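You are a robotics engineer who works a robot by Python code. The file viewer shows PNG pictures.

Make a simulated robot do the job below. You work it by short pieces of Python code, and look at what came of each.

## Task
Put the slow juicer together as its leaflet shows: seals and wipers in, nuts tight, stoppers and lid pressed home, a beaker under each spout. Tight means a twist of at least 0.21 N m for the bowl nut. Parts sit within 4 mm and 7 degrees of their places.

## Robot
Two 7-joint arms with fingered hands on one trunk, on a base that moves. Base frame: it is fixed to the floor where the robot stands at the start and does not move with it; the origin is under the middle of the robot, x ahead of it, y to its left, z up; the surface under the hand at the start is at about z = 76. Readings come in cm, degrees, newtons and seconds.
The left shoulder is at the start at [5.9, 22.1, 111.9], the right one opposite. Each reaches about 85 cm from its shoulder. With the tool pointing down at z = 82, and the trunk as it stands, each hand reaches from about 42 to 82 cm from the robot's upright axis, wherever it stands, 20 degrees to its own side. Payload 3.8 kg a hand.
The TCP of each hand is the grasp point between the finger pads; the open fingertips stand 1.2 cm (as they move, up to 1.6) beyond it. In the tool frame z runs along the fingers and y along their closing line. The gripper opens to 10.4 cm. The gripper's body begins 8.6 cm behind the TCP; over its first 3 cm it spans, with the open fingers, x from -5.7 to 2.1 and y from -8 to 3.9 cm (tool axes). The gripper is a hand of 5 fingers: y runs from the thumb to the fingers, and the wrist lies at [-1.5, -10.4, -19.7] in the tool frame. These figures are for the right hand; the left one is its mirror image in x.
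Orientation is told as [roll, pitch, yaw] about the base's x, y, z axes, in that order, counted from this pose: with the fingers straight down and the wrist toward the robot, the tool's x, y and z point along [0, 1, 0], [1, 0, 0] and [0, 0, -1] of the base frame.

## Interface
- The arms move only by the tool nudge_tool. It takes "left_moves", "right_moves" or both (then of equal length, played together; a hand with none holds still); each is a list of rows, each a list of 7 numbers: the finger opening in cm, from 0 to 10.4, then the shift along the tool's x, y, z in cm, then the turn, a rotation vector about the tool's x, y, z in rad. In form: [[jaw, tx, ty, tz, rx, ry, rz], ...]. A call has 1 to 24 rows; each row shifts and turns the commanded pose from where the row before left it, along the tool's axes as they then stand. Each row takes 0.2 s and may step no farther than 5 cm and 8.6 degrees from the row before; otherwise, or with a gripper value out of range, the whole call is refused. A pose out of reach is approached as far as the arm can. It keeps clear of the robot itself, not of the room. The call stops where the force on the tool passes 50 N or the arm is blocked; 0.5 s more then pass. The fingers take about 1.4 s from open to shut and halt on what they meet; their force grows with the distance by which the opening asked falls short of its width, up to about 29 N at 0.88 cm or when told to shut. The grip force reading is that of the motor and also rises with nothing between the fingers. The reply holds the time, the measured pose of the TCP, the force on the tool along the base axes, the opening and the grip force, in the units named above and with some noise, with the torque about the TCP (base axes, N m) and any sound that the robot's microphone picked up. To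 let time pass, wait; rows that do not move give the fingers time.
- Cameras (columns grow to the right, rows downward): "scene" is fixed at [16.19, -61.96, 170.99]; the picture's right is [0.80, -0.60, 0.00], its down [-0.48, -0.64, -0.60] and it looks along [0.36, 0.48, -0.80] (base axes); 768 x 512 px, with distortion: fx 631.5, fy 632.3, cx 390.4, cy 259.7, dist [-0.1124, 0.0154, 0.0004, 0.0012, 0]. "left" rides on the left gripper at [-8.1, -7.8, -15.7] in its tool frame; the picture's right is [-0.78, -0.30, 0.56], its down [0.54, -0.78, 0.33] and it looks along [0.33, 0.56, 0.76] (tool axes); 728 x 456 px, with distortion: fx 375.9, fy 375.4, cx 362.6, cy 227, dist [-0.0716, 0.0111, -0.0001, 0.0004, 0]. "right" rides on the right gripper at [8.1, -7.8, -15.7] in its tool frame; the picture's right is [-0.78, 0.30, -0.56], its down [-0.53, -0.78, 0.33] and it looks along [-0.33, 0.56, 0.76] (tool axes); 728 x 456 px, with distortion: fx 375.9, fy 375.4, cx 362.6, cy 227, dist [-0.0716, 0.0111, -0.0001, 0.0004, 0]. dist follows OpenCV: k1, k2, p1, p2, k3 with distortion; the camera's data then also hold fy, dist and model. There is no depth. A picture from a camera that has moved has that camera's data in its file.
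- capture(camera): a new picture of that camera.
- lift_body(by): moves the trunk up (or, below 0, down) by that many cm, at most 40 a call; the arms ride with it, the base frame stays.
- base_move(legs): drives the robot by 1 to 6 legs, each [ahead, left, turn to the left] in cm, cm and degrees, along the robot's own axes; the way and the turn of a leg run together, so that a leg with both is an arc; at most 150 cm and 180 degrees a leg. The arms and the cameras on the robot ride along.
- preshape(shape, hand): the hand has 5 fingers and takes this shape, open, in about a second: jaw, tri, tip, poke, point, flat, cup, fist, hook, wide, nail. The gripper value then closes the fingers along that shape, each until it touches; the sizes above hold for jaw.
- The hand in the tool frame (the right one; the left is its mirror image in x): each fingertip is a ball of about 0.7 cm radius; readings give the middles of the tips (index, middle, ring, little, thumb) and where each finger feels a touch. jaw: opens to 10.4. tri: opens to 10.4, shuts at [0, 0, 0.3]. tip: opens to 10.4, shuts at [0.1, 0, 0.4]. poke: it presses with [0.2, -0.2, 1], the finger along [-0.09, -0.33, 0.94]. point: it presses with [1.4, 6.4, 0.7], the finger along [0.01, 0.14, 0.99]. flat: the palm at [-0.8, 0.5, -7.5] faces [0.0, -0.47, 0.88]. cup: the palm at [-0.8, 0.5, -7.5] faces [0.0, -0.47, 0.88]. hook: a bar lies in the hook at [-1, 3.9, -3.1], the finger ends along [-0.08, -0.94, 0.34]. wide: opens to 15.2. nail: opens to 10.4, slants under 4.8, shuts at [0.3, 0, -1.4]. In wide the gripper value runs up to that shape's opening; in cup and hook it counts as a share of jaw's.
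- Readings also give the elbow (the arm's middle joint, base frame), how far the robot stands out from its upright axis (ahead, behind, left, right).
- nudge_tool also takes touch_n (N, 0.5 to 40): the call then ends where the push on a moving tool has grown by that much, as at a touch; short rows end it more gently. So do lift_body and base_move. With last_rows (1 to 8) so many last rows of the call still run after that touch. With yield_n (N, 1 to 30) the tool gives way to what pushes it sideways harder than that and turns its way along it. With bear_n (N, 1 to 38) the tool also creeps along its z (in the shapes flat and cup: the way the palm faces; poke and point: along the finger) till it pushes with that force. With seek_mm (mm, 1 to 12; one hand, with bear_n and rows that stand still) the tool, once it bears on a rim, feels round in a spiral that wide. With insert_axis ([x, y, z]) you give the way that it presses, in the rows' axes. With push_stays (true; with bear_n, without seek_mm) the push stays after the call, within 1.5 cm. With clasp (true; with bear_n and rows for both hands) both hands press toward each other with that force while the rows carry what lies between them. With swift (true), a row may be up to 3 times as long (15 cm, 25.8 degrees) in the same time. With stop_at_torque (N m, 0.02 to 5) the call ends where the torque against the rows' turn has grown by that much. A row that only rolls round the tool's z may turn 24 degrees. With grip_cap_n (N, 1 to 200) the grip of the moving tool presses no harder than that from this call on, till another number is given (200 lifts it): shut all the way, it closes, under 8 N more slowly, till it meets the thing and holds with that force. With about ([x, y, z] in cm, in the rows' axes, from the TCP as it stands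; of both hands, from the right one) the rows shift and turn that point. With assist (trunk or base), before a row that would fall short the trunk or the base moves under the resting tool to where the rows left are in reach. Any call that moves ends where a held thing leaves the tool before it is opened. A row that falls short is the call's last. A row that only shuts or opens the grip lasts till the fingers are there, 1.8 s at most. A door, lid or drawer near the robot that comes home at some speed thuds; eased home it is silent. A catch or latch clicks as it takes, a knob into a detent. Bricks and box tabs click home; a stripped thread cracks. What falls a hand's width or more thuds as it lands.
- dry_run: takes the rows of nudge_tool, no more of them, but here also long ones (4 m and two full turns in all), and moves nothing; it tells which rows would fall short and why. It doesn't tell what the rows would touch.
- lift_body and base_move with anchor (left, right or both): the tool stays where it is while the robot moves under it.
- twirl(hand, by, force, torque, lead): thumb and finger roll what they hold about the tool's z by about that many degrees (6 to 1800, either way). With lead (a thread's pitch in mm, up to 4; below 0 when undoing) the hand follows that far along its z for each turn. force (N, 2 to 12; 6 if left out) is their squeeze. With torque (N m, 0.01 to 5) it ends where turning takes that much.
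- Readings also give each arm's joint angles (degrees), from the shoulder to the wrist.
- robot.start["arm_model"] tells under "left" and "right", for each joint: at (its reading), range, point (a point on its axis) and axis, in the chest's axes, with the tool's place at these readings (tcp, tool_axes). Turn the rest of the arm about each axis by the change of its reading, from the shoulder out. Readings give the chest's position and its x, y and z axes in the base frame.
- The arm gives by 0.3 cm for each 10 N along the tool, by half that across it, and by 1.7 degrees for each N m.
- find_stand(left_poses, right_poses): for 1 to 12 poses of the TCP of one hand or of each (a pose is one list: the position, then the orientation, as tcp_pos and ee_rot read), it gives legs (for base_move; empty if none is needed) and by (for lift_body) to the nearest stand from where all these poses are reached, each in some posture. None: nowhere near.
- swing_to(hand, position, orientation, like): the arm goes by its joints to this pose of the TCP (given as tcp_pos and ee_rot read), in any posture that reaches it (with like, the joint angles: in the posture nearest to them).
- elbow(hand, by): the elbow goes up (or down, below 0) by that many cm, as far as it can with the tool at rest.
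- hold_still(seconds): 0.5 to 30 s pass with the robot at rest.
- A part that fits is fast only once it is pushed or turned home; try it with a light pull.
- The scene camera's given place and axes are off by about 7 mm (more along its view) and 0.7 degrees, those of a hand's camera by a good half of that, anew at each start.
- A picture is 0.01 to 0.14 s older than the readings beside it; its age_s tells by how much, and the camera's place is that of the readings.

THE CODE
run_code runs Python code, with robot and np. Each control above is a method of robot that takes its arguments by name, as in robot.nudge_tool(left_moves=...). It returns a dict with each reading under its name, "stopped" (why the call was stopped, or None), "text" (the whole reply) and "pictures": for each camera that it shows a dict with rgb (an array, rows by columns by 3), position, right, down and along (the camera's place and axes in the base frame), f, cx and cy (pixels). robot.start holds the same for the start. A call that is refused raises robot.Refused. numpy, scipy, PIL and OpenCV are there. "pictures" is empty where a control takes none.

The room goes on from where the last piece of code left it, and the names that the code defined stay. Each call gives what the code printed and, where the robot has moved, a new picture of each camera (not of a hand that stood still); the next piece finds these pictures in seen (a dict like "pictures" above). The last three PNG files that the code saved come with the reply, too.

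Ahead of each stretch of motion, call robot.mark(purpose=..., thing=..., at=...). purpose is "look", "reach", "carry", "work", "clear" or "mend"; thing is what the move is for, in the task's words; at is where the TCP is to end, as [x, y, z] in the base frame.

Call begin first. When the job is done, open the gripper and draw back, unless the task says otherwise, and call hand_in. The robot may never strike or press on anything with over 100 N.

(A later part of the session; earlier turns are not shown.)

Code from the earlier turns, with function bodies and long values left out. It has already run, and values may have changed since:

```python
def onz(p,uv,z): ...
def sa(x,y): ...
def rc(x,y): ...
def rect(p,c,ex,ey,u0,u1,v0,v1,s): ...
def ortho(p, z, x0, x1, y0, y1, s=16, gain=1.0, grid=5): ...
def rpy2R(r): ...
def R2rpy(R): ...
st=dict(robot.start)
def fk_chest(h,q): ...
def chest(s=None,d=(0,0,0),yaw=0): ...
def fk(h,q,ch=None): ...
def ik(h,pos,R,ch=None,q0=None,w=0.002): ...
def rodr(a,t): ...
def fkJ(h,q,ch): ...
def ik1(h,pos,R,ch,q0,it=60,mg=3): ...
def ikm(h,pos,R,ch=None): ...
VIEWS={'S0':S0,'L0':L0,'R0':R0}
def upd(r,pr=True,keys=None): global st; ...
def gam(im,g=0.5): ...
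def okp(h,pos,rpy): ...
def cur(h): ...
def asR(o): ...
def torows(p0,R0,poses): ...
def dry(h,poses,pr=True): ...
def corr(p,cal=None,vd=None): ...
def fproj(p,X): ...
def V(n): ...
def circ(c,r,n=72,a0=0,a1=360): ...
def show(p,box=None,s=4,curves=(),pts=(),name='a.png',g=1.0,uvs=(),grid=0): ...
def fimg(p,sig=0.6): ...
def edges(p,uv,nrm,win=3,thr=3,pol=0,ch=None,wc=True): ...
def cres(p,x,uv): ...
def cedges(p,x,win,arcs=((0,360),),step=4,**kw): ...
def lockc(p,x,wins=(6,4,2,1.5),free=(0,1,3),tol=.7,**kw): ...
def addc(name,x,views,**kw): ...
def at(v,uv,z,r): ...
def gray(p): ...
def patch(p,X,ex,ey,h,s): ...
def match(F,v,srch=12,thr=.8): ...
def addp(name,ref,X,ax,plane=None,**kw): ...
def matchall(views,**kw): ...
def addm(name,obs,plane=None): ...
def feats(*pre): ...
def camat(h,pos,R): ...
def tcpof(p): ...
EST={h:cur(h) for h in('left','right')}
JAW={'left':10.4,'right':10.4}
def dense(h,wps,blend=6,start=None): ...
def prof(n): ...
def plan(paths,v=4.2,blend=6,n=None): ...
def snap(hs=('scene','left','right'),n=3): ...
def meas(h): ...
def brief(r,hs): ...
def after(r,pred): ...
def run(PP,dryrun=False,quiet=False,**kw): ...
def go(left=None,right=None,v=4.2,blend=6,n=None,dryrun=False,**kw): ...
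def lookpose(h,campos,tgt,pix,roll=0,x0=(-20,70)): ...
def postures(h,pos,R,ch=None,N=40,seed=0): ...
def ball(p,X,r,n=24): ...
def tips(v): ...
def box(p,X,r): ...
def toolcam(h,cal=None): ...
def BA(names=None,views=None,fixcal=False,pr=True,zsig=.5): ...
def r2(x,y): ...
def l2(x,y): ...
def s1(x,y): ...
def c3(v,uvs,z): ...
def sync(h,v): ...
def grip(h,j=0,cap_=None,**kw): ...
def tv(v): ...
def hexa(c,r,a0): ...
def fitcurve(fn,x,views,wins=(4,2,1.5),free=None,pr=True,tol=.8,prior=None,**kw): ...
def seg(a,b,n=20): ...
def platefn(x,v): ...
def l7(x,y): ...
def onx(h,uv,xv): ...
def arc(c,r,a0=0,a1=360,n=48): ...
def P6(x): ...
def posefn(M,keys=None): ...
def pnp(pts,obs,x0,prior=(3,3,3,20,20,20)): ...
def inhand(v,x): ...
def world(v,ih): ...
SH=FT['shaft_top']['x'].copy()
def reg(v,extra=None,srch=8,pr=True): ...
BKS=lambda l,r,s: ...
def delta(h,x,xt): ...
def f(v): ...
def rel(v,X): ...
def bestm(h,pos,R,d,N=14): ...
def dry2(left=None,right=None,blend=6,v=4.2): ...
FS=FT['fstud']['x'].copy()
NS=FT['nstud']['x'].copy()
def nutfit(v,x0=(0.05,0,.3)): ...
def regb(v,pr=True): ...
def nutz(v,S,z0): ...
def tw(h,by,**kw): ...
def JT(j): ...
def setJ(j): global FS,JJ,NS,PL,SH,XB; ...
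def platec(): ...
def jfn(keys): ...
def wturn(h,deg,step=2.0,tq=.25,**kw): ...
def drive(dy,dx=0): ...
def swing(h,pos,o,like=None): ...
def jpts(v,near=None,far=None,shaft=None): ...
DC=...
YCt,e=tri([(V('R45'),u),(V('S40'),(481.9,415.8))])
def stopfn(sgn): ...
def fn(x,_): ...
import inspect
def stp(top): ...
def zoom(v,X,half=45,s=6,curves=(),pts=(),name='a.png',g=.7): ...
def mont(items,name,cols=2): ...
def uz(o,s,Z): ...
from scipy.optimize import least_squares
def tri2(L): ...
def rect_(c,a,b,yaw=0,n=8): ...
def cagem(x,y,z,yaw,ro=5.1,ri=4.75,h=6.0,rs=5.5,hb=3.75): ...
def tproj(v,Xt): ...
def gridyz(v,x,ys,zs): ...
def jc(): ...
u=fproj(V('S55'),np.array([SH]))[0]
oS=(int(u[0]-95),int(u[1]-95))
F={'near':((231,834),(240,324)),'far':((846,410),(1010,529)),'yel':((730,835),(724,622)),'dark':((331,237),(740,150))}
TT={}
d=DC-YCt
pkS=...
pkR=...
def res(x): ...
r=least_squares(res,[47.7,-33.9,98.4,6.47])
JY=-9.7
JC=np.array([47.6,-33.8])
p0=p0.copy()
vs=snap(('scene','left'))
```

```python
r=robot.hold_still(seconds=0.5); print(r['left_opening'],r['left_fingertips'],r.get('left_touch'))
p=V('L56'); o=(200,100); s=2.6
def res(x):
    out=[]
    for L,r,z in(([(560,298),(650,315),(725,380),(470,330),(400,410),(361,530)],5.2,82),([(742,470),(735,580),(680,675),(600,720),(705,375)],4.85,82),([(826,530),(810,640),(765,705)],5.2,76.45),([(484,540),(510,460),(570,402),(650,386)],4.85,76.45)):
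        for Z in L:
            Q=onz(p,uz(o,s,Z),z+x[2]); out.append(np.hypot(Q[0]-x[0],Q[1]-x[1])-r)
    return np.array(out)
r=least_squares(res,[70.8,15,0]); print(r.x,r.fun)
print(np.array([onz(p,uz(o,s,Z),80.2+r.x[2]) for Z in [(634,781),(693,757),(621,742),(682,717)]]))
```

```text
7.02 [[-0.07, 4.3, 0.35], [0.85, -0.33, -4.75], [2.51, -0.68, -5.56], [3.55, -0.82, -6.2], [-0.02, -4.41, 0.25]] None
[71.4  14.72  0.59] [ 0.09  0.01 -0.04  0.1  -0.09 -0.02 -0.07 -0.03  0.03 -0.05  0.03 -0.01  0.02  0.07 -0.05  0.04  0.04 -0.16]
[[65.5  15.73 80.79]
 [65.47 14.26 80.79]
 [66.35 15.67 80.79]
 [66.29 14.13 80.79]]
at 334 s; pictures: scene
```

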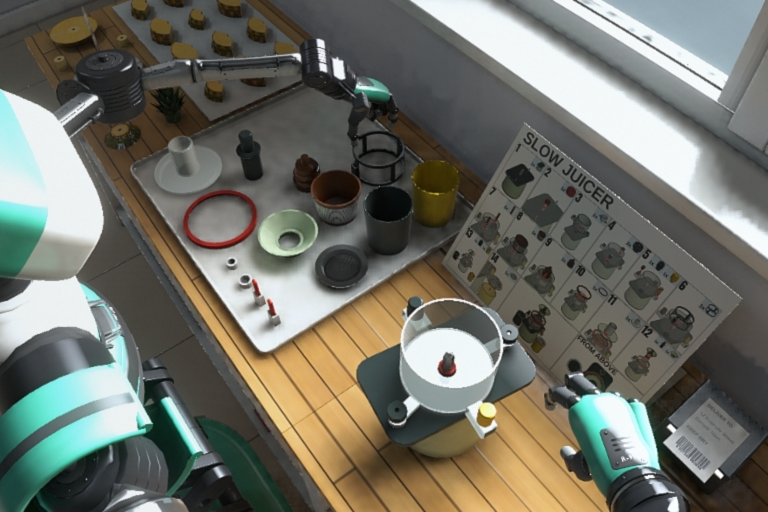

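```python
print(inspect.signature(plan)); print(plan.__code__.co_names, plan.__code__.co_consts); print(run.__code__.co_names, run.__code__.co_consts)
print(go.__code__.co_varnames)
p0=EST['left'][0]
out=plan(left=[(p0+[0,0,1.5],0),(p0+[0,0,6],0)],n=6,blend=.5) if 'left' in inspect.signature(plan).parameters else None
print(out)
```

```text
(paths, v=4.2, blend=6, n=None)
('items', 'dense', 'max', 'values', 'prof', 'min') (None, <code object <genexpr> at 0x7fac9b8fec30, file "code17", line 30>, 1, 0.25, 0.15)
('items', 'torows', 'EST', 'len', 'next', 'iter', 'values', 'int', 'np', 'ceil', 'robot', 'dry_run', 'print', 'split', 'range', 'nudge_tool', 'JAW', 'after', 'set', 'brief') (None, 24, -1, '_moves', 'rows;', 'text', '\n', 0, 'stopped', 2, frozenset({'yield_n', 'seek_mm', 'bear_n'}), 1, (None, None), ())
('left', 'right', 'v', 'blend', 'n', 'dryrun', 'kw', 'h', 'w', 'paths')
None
at 334 s; pictures: none, as the robot has not moved
```

```python
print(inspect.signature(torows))
out=plan({'left':[(p0+[0,0,1.5],0),(p0+[0,0,6],0)]},n=6,blend=.5)
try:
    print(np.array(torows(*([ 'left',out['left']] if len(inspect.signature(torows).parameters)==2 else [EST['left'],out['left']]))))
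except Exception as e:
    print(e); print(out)
```

```text
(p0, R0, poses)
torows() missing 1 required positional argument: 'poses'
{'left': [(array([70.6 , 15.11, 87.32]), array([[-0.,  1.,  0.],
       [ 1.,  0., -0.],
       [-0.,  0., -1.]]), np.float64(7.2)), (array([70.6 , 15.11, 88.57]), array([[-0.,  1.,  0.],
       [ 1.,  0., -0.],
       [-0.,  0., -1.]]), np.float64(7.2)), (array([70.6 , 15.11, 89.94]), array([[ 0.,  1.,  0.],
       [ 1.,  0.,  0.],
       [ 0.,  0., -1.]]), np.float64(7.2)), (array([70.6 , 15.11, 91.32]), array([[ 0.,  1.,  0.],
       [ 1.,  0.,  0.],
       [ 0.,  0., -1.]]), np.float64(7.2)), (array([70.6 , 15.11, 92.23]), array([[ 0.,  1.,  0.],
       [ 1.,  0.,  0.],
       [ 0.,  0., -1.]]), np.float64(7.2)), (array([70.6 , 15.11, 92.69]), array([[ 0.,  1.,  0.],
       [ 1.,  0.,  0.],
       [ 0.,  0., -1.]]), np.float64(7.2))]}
at 334 s; pictures: none, as the robot has not moved
```

```python
vs=snap(('scene','left'),n=4)
p=V(vs[1]); o=(200,100); s=2.6
tp,tR=tcpof(VIEWS[vs[1]]); print(tp,EST['left'][0])
C=cagem(71.5,14.85,76.75,-1,5.2,4.85,5.55,5.66)
show(p,box=(300,190,540,420),s=4.3,curves=C,name='a.png',g=.6)
C2=cagem(71.6,15.0,76.45,-1,5.2,4.85,5.55,5.66)
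zoom(vs[0],[71.5,15,79],half=40,s=10,name='b.png',g=.6,curves=C2)
```

```text
views ['S57', 'L57']
[70.66 15.03 86.58] [70.6  15.11 86.69]
at 334 s; pictures: a.png, b.png
```

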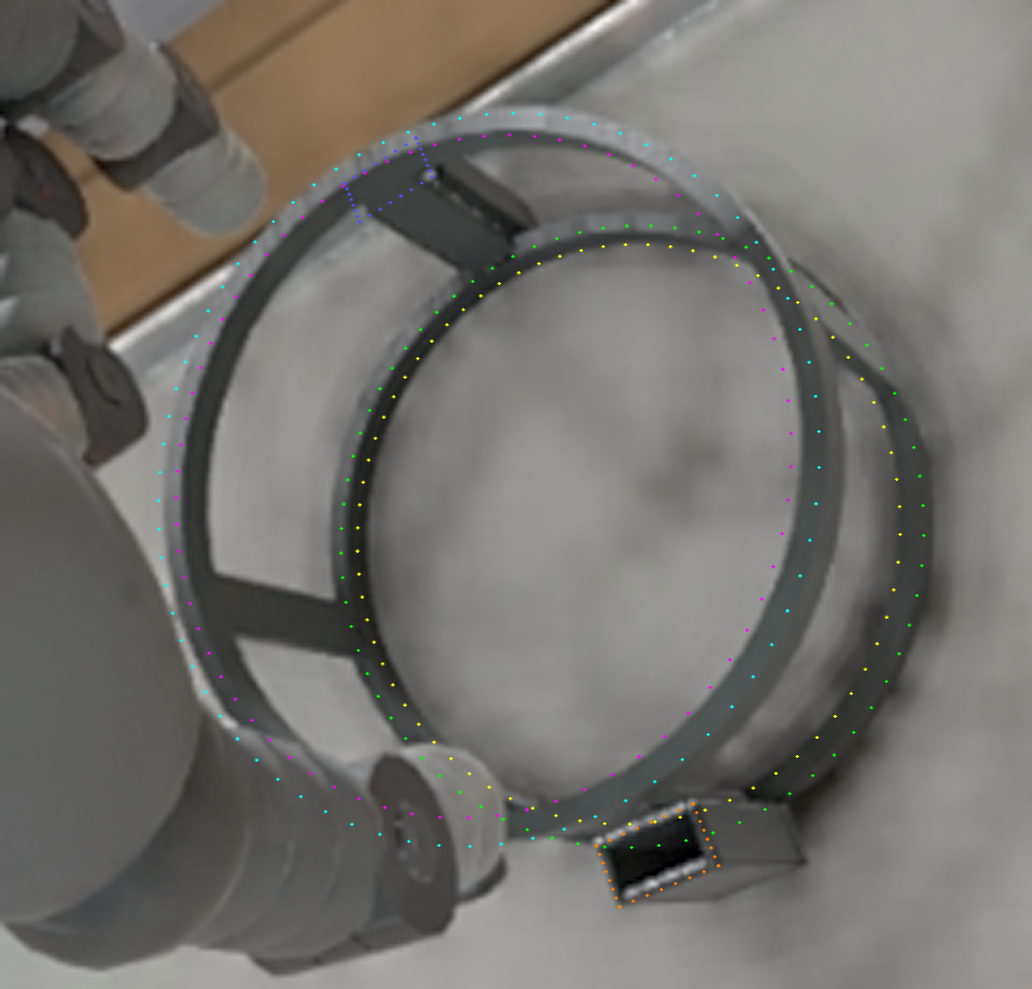

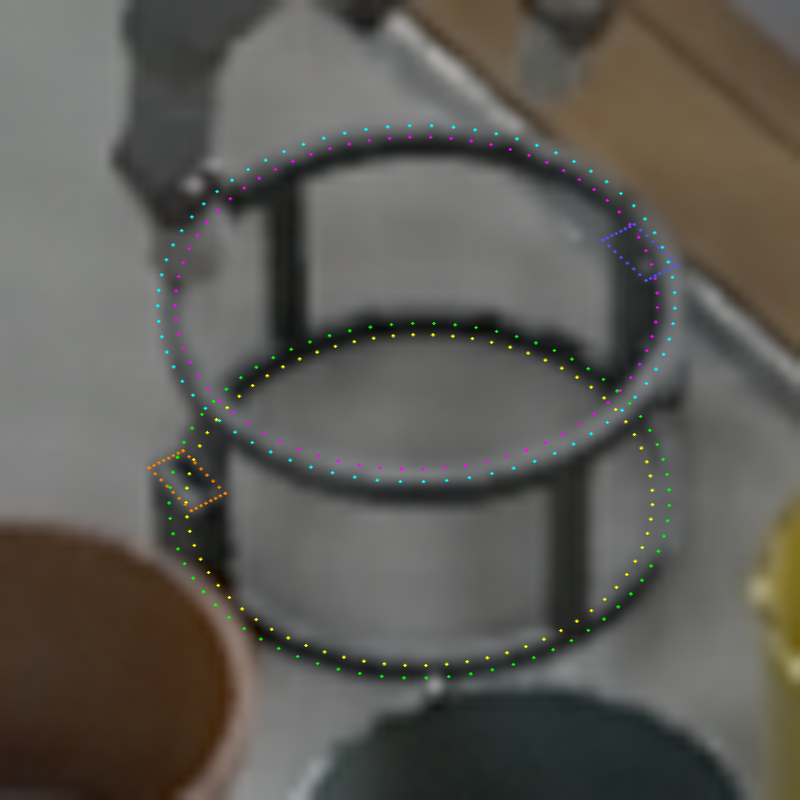

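```python
robot.mark(purpose='mend',thing='wiper cage',at=[71.7,14.9,80.4])
go(left=[([71.7,14.9,84.5],-2,3.6),([71.7,14.9,80.4],-2,3.6)],n=8,blend=1,touch_n=3)
grip('left',10.4)
p0=EST['left'][0].copy()
r=go(left=[(p0+[0,0,1.0],-2)],n=3)
print(st['left_fingertips'])
for k in range(3):
    r=robot.hold_still(seconds=0.5); print(r['t'],r['left_opening'],r['left_fingertips'][0],r['left_fingertips'][4],r.get('left_touch'),r['left_mean force'] if 'left_mean force' in r else '')
vs=snap(('left',))
show(V(vs[0]),box=(200,100,600,456),s=2.6,name='a.png',g=.6)
```

```text
left tcp [71.76, 15.05, 80.4] [-0.1, 0.0, -2.1] F [0.7, 0.4, 0.5] T [0.02, -0.03, -0.02] open 3.31 grip 0.1 q [86.2, 34.8, -86.1, 59.7, 63.7, -47.7, 31.5] est [71.74 14.93 80.37] [-0.02  0.   -2.  ]
  > left joints allow a turn about the tool's z of: [40.0, -70.0]
  > stops so far: 1
left tcp [71.78, 15.02, 80.45] [-0.1, -0.1, -2.1] F [0.4, 0.3, 1.0] T [0.03, -0.06, -0.02] open 9.45 grip 0.0 q [86.2, 34.9, -86.1, 59.9, 63.6, -47.6, 31.6] est [71.77 14.94 80.36] [-0.03 -0.03 -2.01]
  > left_mean force: [0.08, -0.01, 0.22]
  > left_touch: [[-0.51, 4.49, 0.48], -, -, -, [-0.52, -5.42, 0.45]]
  > right_mean force: [0.02, 0.05, -0.12]
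  > left joints allow a turn about the tool's z of: [40.0, -70.0]
  > stops so far: 1
[[-0.09, 3.84, 0.66], [0.85, -0.33, -4.75], [2.51, -0.68, -5.56], [3.55, -0.82, -6.2], [-0.05, -4.69, 0.56]]
left tcp [71.73, 14.86, 81.5] [-0.1, 0.0, -2.1] F [0.8, -0.9, -0.4] T [0.06, 0.03, -0.01] open 9.45 grip 0.0 q [87.0, 35.5, -85.6, 61.2, 63.7, -49.0, 31.8] est [71.76 14.91 81.39] [-0.01 -0.01 -2.03]
  > left_touch: [[-0.63, 4.34, 0.59], -, -, -, [-0.47, -5.47, 0.33]]
  > left joints allow a turn about the tool's z of: [50.0, -70.0]
  > stops so far: 1
[[-0.09, 3.84, 0.66], [0.85, -0.33, -4.75], [2.51, -0.68, -5.56], [3.55, -0.82, -6.2], [-0.21, -4.65, 0.49]]
344.1 9.45 [-0.09, 3.84, 0.66] [-0.21, -4.65, 0.49] [[-0.44, 4.53, 0.41], None, None, None, [-0.48, -5.4, 0.46]] [0.15, 0.22, -0.41]
344.7 9.38 [-0.09, 3.84, 0.66] [-0.11, -4.76, 0.44] [[-0.52, 4.32, 0.6], None, None, None, [-0.46, -5.46, 0.31]] [0.07, 0.22, -0.31]
345.2 9.44 [-0.14, 3.68, 0.64] [-0.18, -4.66, 0.5] [[-0.51, 4.44, 0.52], None, None, None, [-0.51, -5.53, 0.25]] [-0.21, 0.19, -0.14]
views ['L58']
at 346 s; pictures: scene, left, a.png
```

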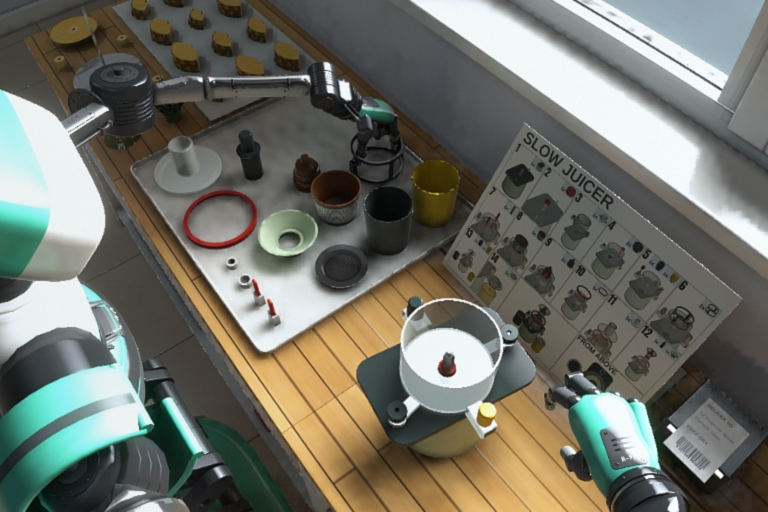

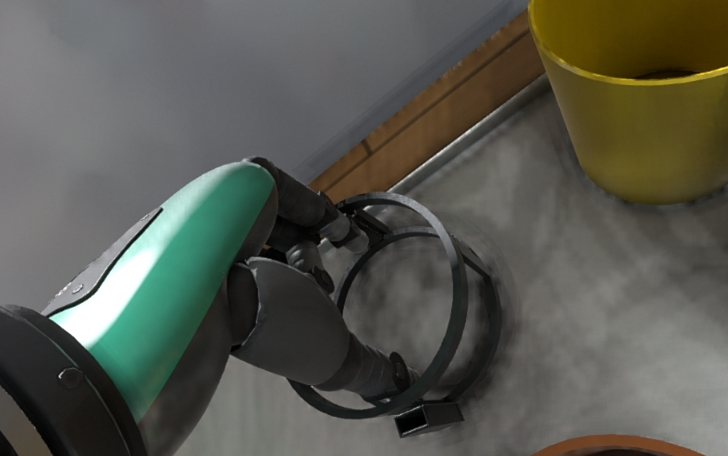

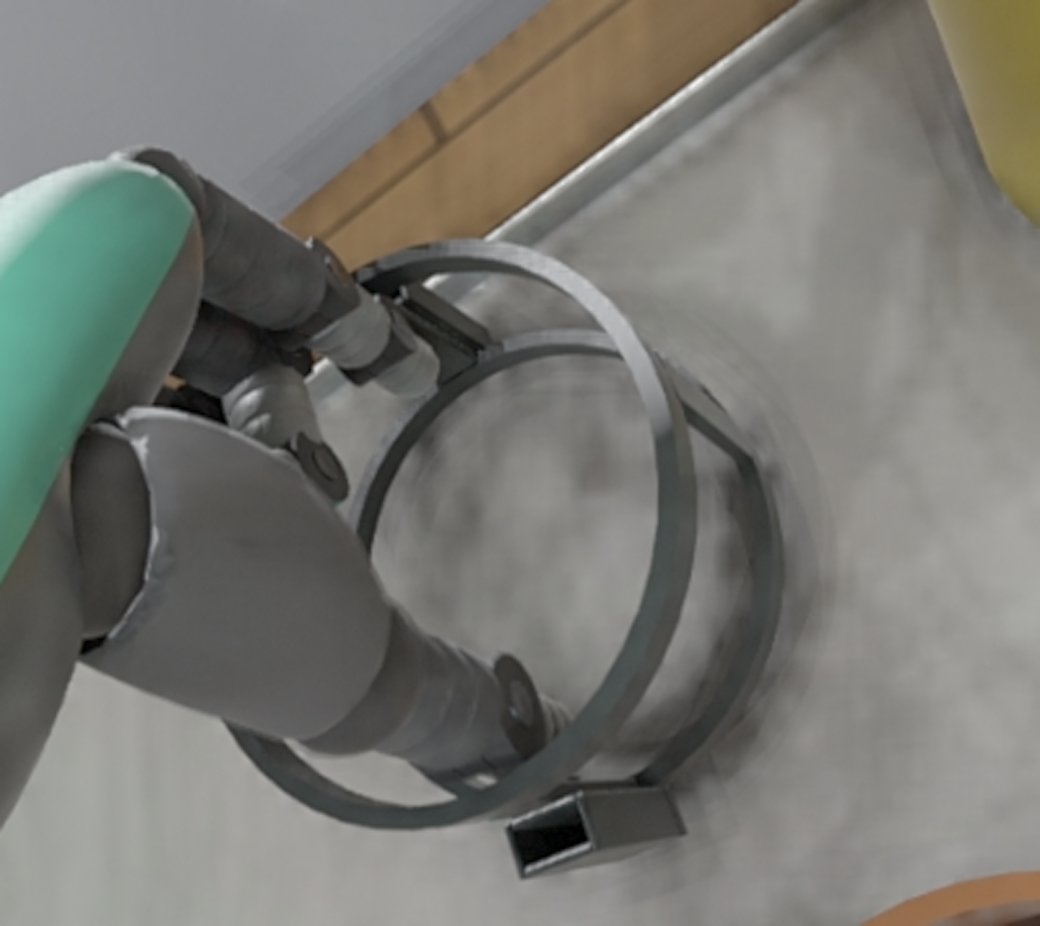

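```python
show(V('L58'),box=(275,180,515,445),s=4,name='a.png',g=.55)
from scipy.spatial.transform import Rotation as Rot
def pose6(x,P):
    R=Rot.from_euler('xyz',x[3:6],degrees=True).as_matrix(); return np.asarray(x[:3])+np.asarray(P)@R.T
def polyd(U,u):
    a=U[:-1]; b=U[1:]; d=b-a; t=np.clip(((u-a)*d).sum(1)/((d*d).sum(1)+1e-12),0,1); q=a+t[:,None]*d
    k=np.argmin(np.linalg.norm(q-u,axis=1)); n=np.array([-d[k,1],d[k,0]]); n/=np.linalg.norm(n)+1e-12
    e=u-q[k]; return np.linalg.norm(e)*np.sign(e@n)
def fitp(model,x0,free,picks,prior=None,pr=True):
    # model(x)->dict name->(N,3) curve or (3,) point ; picks: list of (view,origin,scale,{name:[Z..] or Z})
    x0=np.array(x0,float)
    cams=[V(p[0]) for p in picks]
    def f(y):
        x=x0.copy(); x[free]=y; M=model(x); out=[]
        for c,(v,o,s,D) in zip(cams,picks):
            for k,L in D.items():
                m=np.asarray(M[k])
                if m.ndim==1: out+=list(fproj(c,m[None])[0]-np.array(uz(o,s,L)))
                else:
                    U=fproj(c,m); out+=[polyd(U,np.array(uz(o,s,Z))) for Z in L]
        if prior: out+=[(x[i]-m)/sg*.3 for i,(m,sg) in prior.items()]
        return np.array(out)
    r=least_squares(f,x0[free],loss='soft_l1',f_scale=.6,diff_step=None,x_scale=1)
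    x=x0.copy(); x[free]=r.x
    if pr: print('fit',x.round(2),'rms',np.sqrt(np.mean(r.fun**2)).round(2),'max',np.abs(r.fun).max().round(2))
    return x
def curves(M): return [np.asarray(m) for m in M.values() if np.ndim(m)==2]
def points(M): return [np.asarray(m) for m in M.values() if np.ndim(m)==1]
```

```text
at 346 s; pictures: a.png
```

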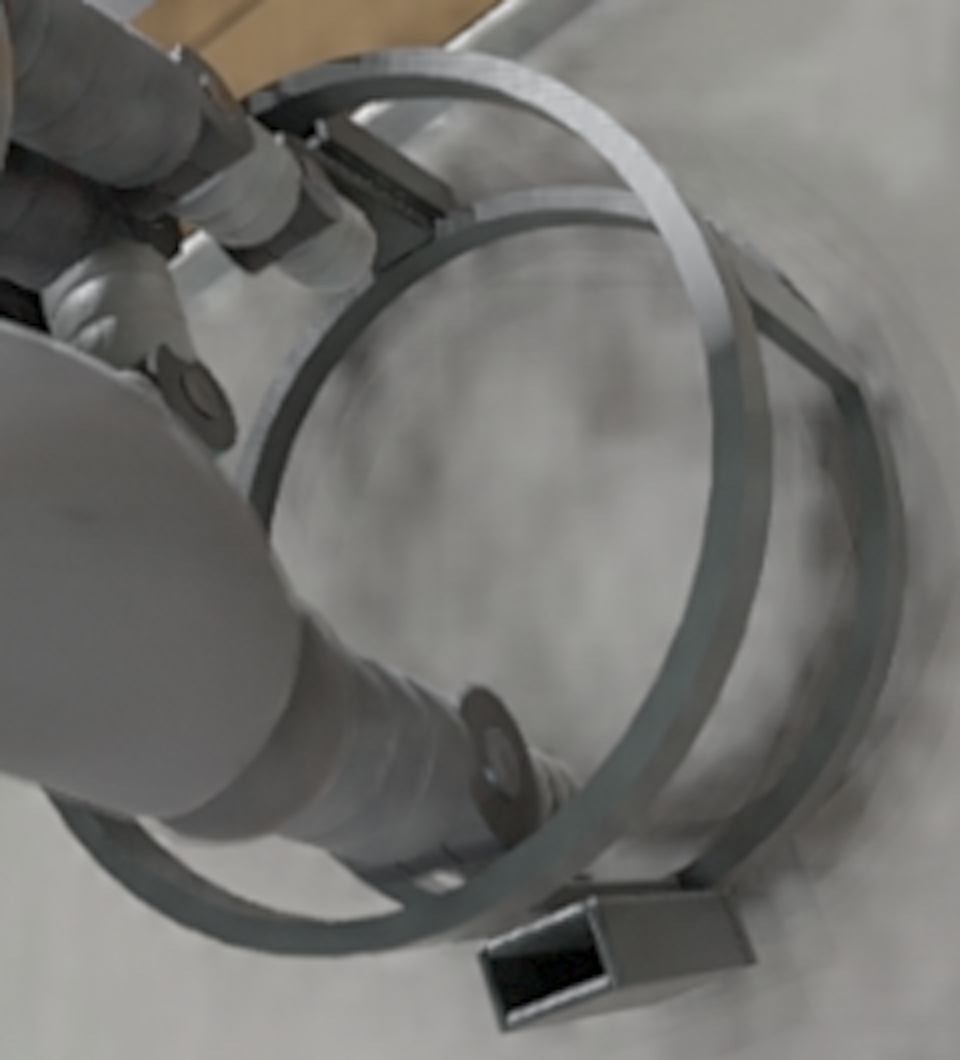

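```python
def cageM(x):
    # x: pose6 (bottom centre), ro,ri,h,hr,rb0,rb1,wb,hb
    ro,ri,h,hr,rb0,rb1,wb,hb=x[6:14]
    z=lambda k:np.array([0,0,k])
    M=dict(to=circ(z(h),ro,n=145),ti=circ(z(h),ri,n=145),tob=circ(z(h-hr),ro,n=145),tib=circ(z(h-hr),ri,n=145),
      bo=circ(z(0),ro,n=145),bi=circ(z(0),ri,n=145),bot=circ(z(hr),ro,n=145),bit=circ(z(hr),ri,n=145),
      ol=np.array([-rb1,wb,hb]),orr=np.array([-rb1,-wb,hb]),il=np.array([-rb0,wb,hb]),ir=np.array([-rb0,-wb,hb]),br=np.array([-rb1,-wb,0]),bir=np.array([-rb0,-wb,0]),
      fir=np.array([rb0,-wb,hb]),forr=np.array([rb1,-wb,hb]),fbr=np.array([rb1,-wb,0]),
      nbox=rect_([-(rb0+rb1)/2,0,hb],(rb1-rb0)/2,wb),fbox=rect_([(rb0+rb1)/2,0,hb],(rb1-rb0)/2,wb))
    return {k:pose6(x,m) for k,m in M.items()}
pk=[('L58',(275,180),4,dict(to=[(330,63),(420,49),(500,60),(580,97),(650,160),(320,953),(200,928),(110,872),(60,810)],
  ti=[(713,450),(702,560),(662,680),(590,790),(500,865),(400,910),(320,921),(710,380),(680,270),(630,185)],
  tob=[(773,470),(762,570),(725,680),(650,810)],tib=[(370,103),(440,97),(500,104)],
  bi=[(272,520),(305,410),(380,312),(470,248),(570,222),(640,226)],bo=[(907,540),(897,640),(860,730),(790,820)],
  bot=[(560,186),(490,197),(280,375)],
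  ol=(500,1033),orr=(616,981),il=(477,950),ir=(596,896),br=(756,963),bir=(722,887),fir=(312,143),forr=(342,115)))]
x0=[71.4,15,77.5,0,0,-2,5.25,4.9,5.55,.5,5.25,6.1,.75,3.75]
xc=fitp(cageM,x0,list(range(14)),pk,prior={6:(5.23,.05),8:(5.55,.1),13:(3.78,.05),12:(.75,.02)})
print(inhand('L58',xc[:6]))
M=cageM(xc); show(V('L58'),box=(275,180,515,445),s=4,name='a.png',g=.55,curves=curves(M),pts=points(M))
print(tcpof(VIEWS['L58'])[0])
```

```text
fit [71.13 14.66 77.7  -0.09  0.37 -3.61  5.21  4.87  5.62  0.69  5.17  6.04  0.77  3.76] rms 1.39 max 6.29
(array([-0.21, -0.6 ,  3.69]), array([[-0.03,  1.  ,  0.  ],
       [ 1.  ,  0.03,  0.01],
       [ 0.01,  0.  , -1.  ]]))
[71.73 14.85 81.39]
at 346 s; pictures: a.png
```

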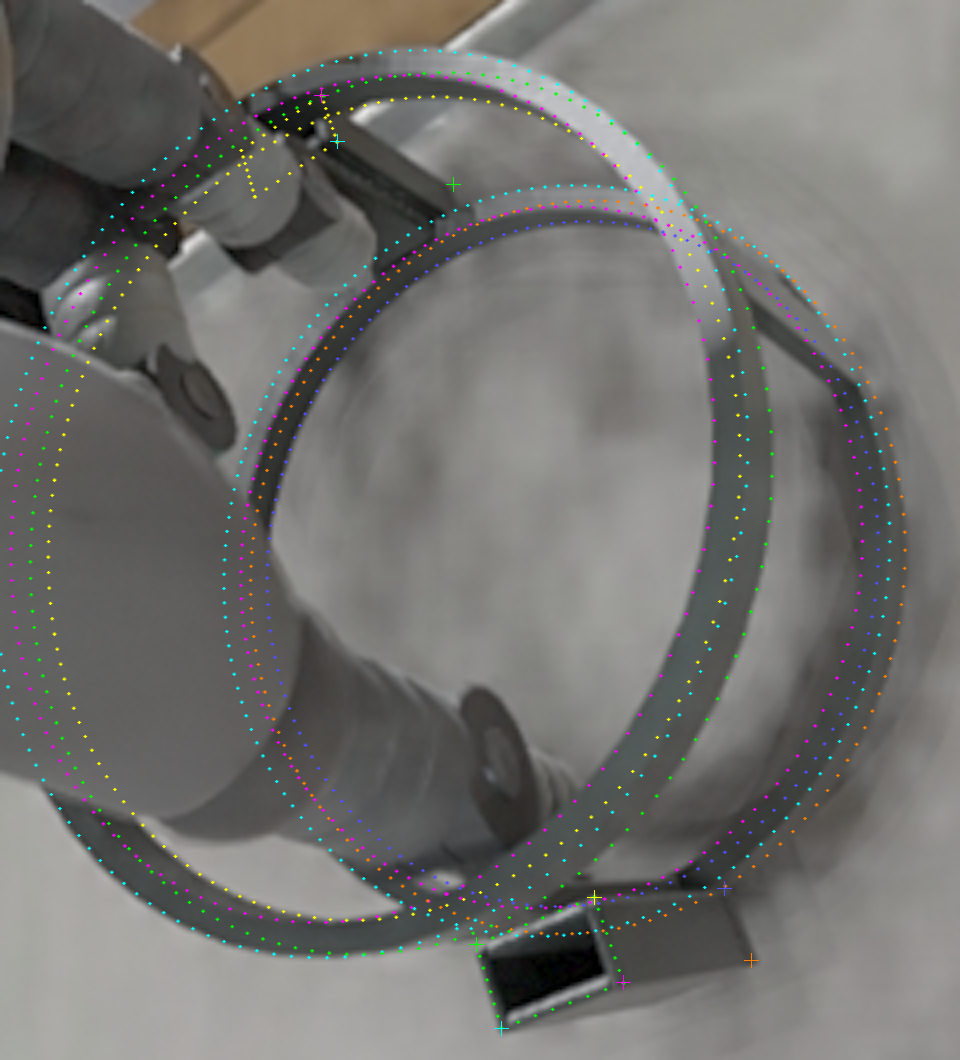

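```python
D=pk[0][3]; D.pop('fir'); D.pop('forr')
xc=fitp(cageM,xc,list(range(14)),pk,prior={6:(5.23,.05),8:(5.6,.1),13:(3.78,.05),12:(.75,.02)})
IHc=inhand('L58',xc[:6]); print(IHc)
CD=xc[6:].copy()
def tcp_for(ih,pos,yaw):
    Ro=Rot.from_euler('z',yaw,degrees=True).as_matrix(); R=Ro@ih[1].T; return np.array(pos)-R@ih[0],R
pt,Rt=tcp_for(IHc,[JC[0],JC[1],99.6],JY); print(pt,R2rpy(Rt))
robot.mark(purpose='carry',thing='wiper cage',at=[float(pt[0]),float(pt[1]),94.3])
p0=EST['left'][0].copy()
yt=R2rpy(Rt)[2]
W=[(p0+[0,0,13],-2),([55,-17,106],yt),(pt+[0,0,2.5],yt),(pt,yt)]
dry2(left=W,blend=5)
```

```text
fit [71.11 14.62 77.78  0.05  0.01 -3.77  5.17  4.83  5.64  0.68  5.16  6.04  0.77  3.82] rms 0.62 max 2.12
(array([-0.26, -0.61,  3.61]), array([[-0.03,  1.  , -0.  ],
       [ 1.  ,  0.03,  0.  ],
       [ 0.  , -0.  , -1.  ]]))
[ 48.24 -33.63 103.21] [-0.02 -0.07 -7.99]
19 ['every row is in reach']
at 346 s; pictures: scene
```

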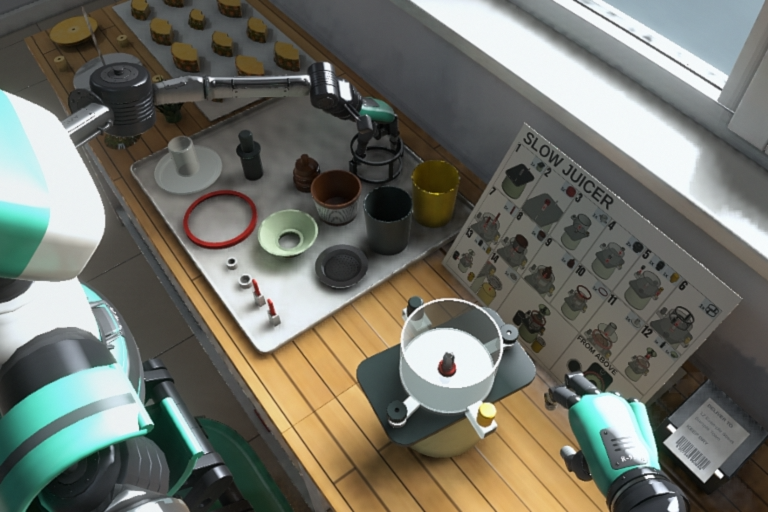

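```python
go(left=W,blend=5,v=3.6)
vs=snap(); reg(vs[1]); reg(vs[2])
v=vs[1]
xw=world(v,IHc); print(xw)
M=cageM(np.r_[xw,CD])
RIM=np.array([JC[0],JC[1],98.38])
show(V(v),box=(255,150,555,456),s=3.4,name='a.png',g=.9,curves=[M['to'],M['bo'],M['nbox'],circ(RIM,6.31),circ(RIM,6.63)],pts=[M['br']])
show(V(vs[2]),box=(100,0,400,280),s=3.4,name='b.png',g=.9,curves=[M['to'],M['bo'],M['nbox'],M['fbox'],circ(RIM,6.31),circ(RIM,6.63)],pts=[M['br'],M['fbr']])
```

```text
left tcp [48.33, -33.79, 103.12] [0.3, 0.2, -7.9] F [-0.1, -0.8, 0.5] T [-0.02, -0.01, 0.01] open 9.43 grip 0.0 q [116.6, -19.6, -87.9, 62.5, 70.1, -84.5, 75.3] est [ 48.27 -33.68 103.17] [ 0.08  0.06 -7.94]
  > left_touch: [[-0.46, 4.39, 0.5], -, -, -, [-0.41, -5.51, 0.46]]
  > left joints allow a turn about the tool's z of: [100.0, -10.0]
  > stops so far: 1
views ['S59', 'L59', 'R59']
L59 n 33 med 0.07 [ 0.08  0.   -0.04 -0.02  0.08  0.08]
R59 n 18 med 0.09 [-0.04 -0.03  0.06  0.   -0.03  0.03]
[ 47.62 -34.01  99.43   0.16   0.28  -9.6 ]
at 354 s; pictures: scene, left, a.png, b.png
```

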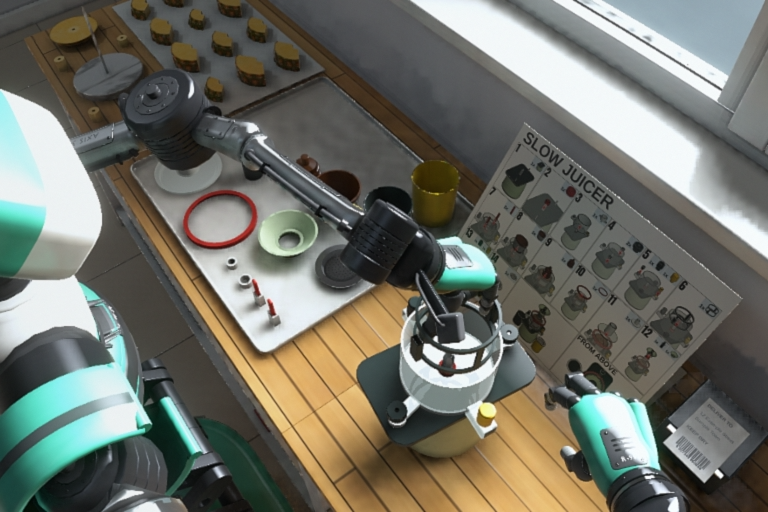

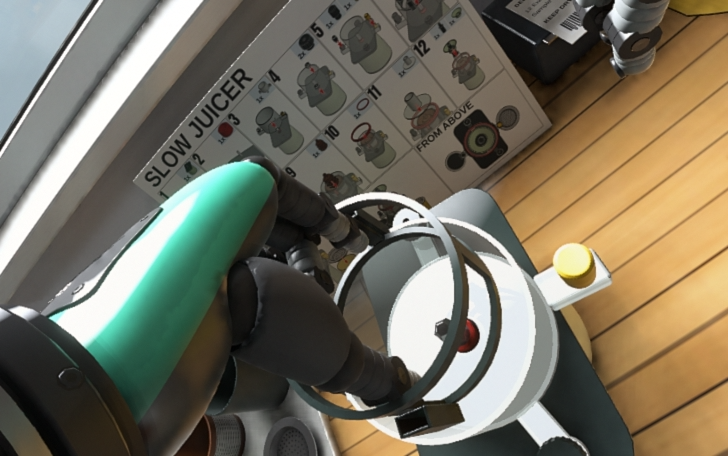

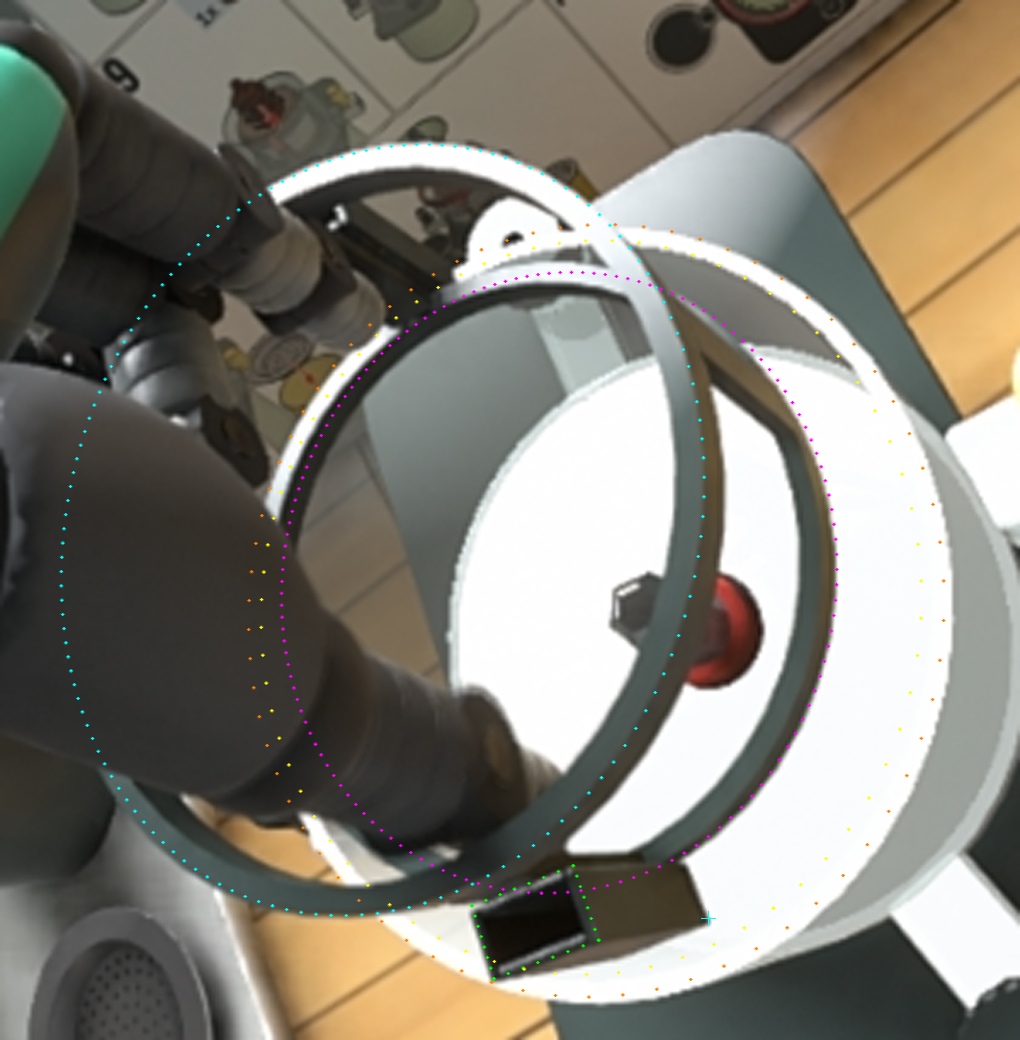

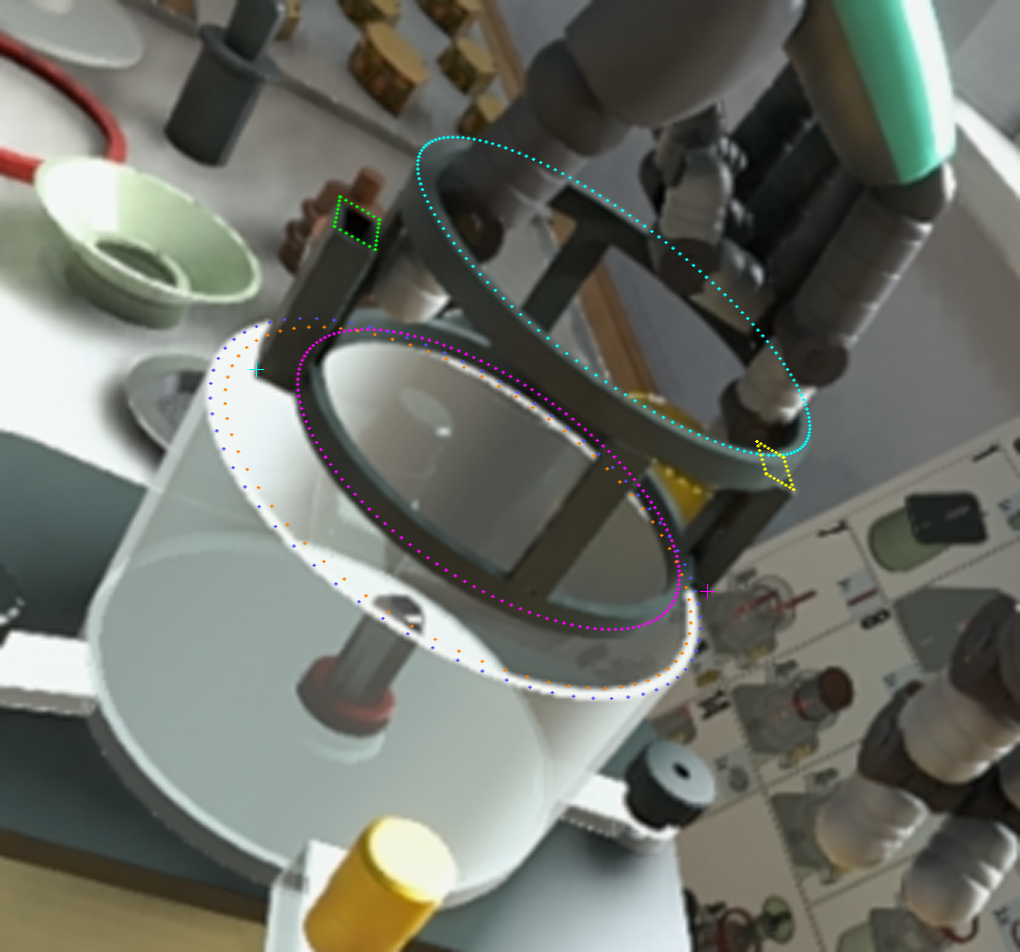

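```python
def rimM(x): return dict(o=circ(x[:3],x[3],n=145),i=circ(x[:3],x[4],n=145))
pk=[('L59',(255,150),3.4,dict(o=[(953,610),(940,740),(780,950),(680,992),(600,1002),(500,985),(400,925),(320,840),(640,226),(720,243),(800,290),(880,365)])),
('R59',(100,0),3.4,dict(o=[(208,400),(220,350),(270,322),(230,470),(610,697),(670,682),(697,630)]))]
xr=fitp(rimM,[47.6,-33.8,98.38,6.63,6.31],[0,1,2,3],pk)
xr1=fitp(rimM,[47.6,-33.8,98.38,6.66,6.31],[0,1,3],pk[:1])
print(xw)
```

```text
fit [ 47.39 -33.99  98.47   6.57   6.31] rms 0.68 max 1.61
fit [ 47.4  -33.97  98.38   6.59   6.31] rms 0.78 max 1.82
[ 47.62 -34.01  99.43   0.16   0.28  -9.6 ]
at 354 s; pictures: none, as the robot has not moved
```

```python
JC=np.array([47.42,-33.95]); RIM=np.array([47.4,-33.98,98.42])
p0,R0=EST['left']; p0=p0.copy(); R0=R0.copy()
d=np.array([-.22,.03,0])
go(left=[(p0+d+[0,0,-.4],R0),(p0+d+[0,0,-9.3],R0)],n=18,blend=.2,touch_n=3)
vs=snap(); reg(vs[1])
v=vs[1]; xw=world(v,IHc); print(xw)
M=cageM(np.r_[xw,CD])
show(V(v),box=(235,120,555,456),s=3.1,name='a.png',g=.9,curves=[M['to'],M['bo'],M['nbox'],circ(RIM,6.58)],pts=[M['br']])
show(V(vs[2]),box=(80,40,380,300),s=3.4,name='b.png',g=.9,curves=[M['to'],M['bo'],M['nbox'],M['fbox'],circ(RIM,6.58)],pts=[M['br'],M['fbr']])
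```

```text
left tcp [47.88, -33.62, 102.29] [0.2, 0.3, -7.9] F [0.4, 0.3, -0.9] T [-0.03, 0.0, 0.02] open 9.42 grip 0.1 q [115.7, -19.0, -88.3, 64.3, 69.3, -84.4, 76.7] est [ 47.87 -33.66 102.2 ] [ 0.16  0.3  -7.86]
  > left_touch: [[-0.53, 4.35, 0.51], -, -, -, [-0.25, -5.5, 0.51]]
  > left joints allow a turn about the tool's z of: [100.0, -10.0]
  > stops so far: 1
  > stopped in row 4 (left hand): the force on the tool changed by as much as was asked; the commanded pose now lies on the row's line, as far along as the tool got
views ['S60', 'L60', 'R60']
L60 n 36 med 0.08 [-0.03 -0.08 -0.08  0.03 -0.01  0.07]
[ 47.26 -33.92  98.61   0.16   0.35  -9.57]
at 358 s; pictures: scene, left, a.png, b.png
```

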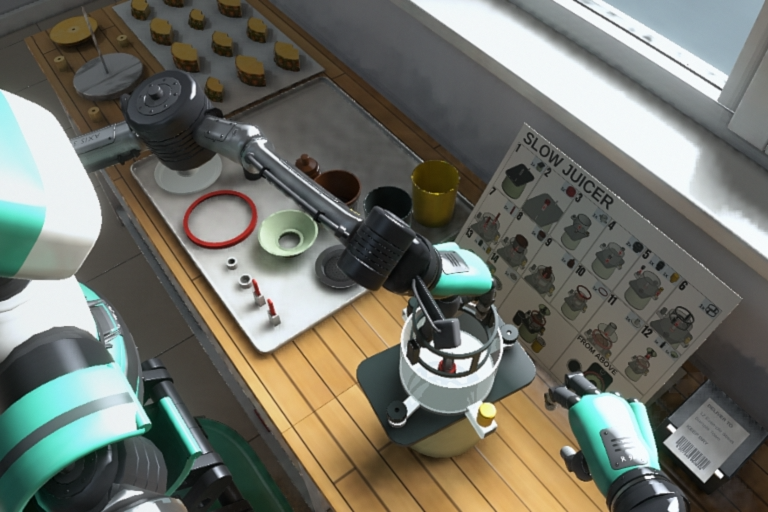

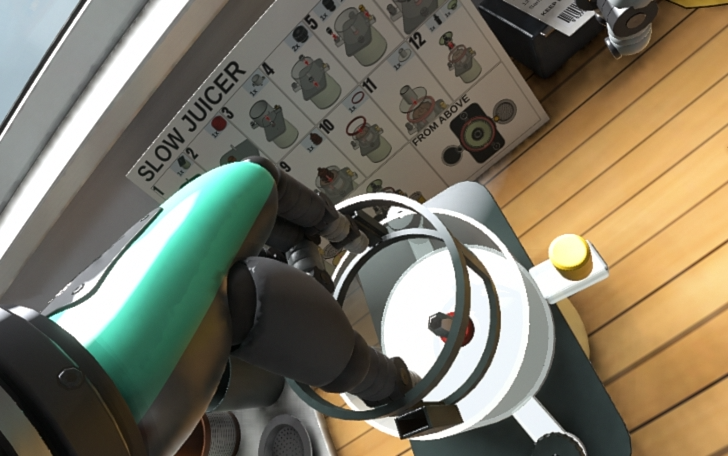

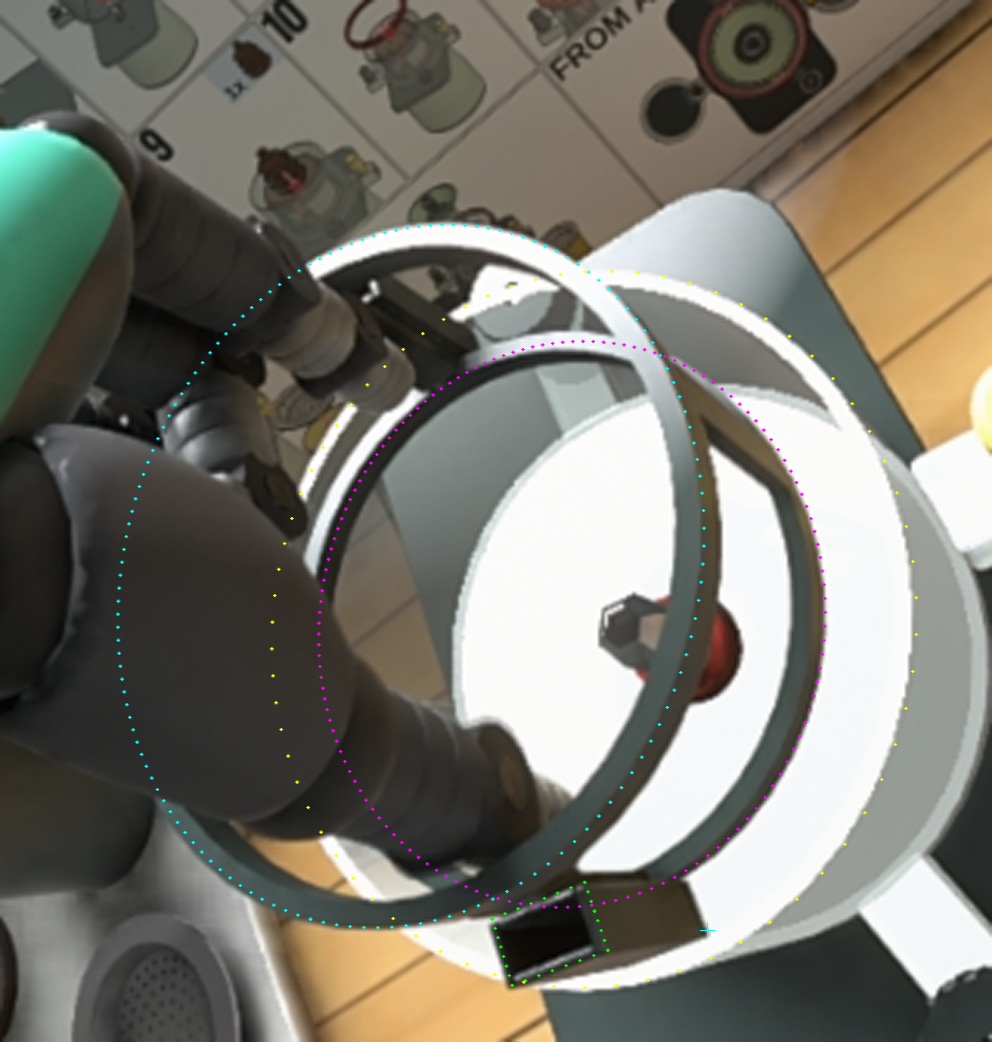

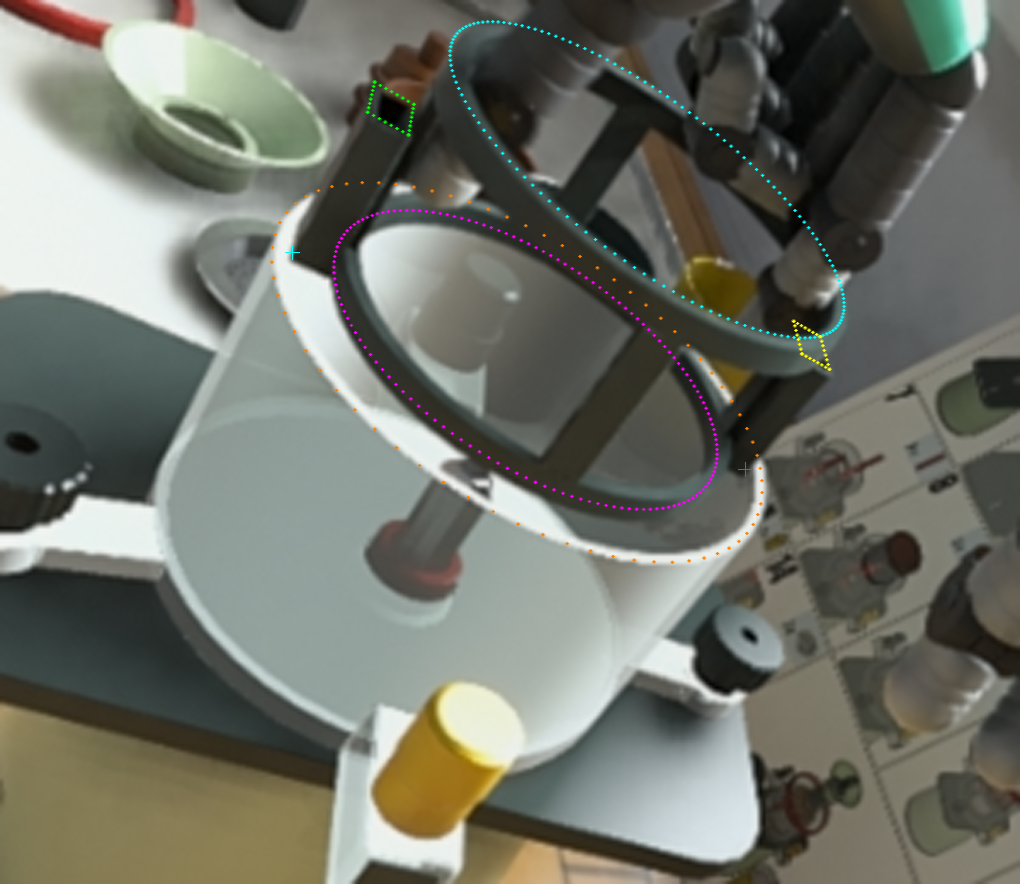

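```python
show(V('L60'),box=(400,190,540,300),s=7,name='a.png',g=1.6)
show(V('L60'),box=(380,370,500,456),s=8,name='b.png',g=1.6)
show(V('R60'),box=(145,80,320,215),s=6,name='c.png',g=1.3)
```

```text
at 358 s; pictures: a.png, b.png, c.png
```

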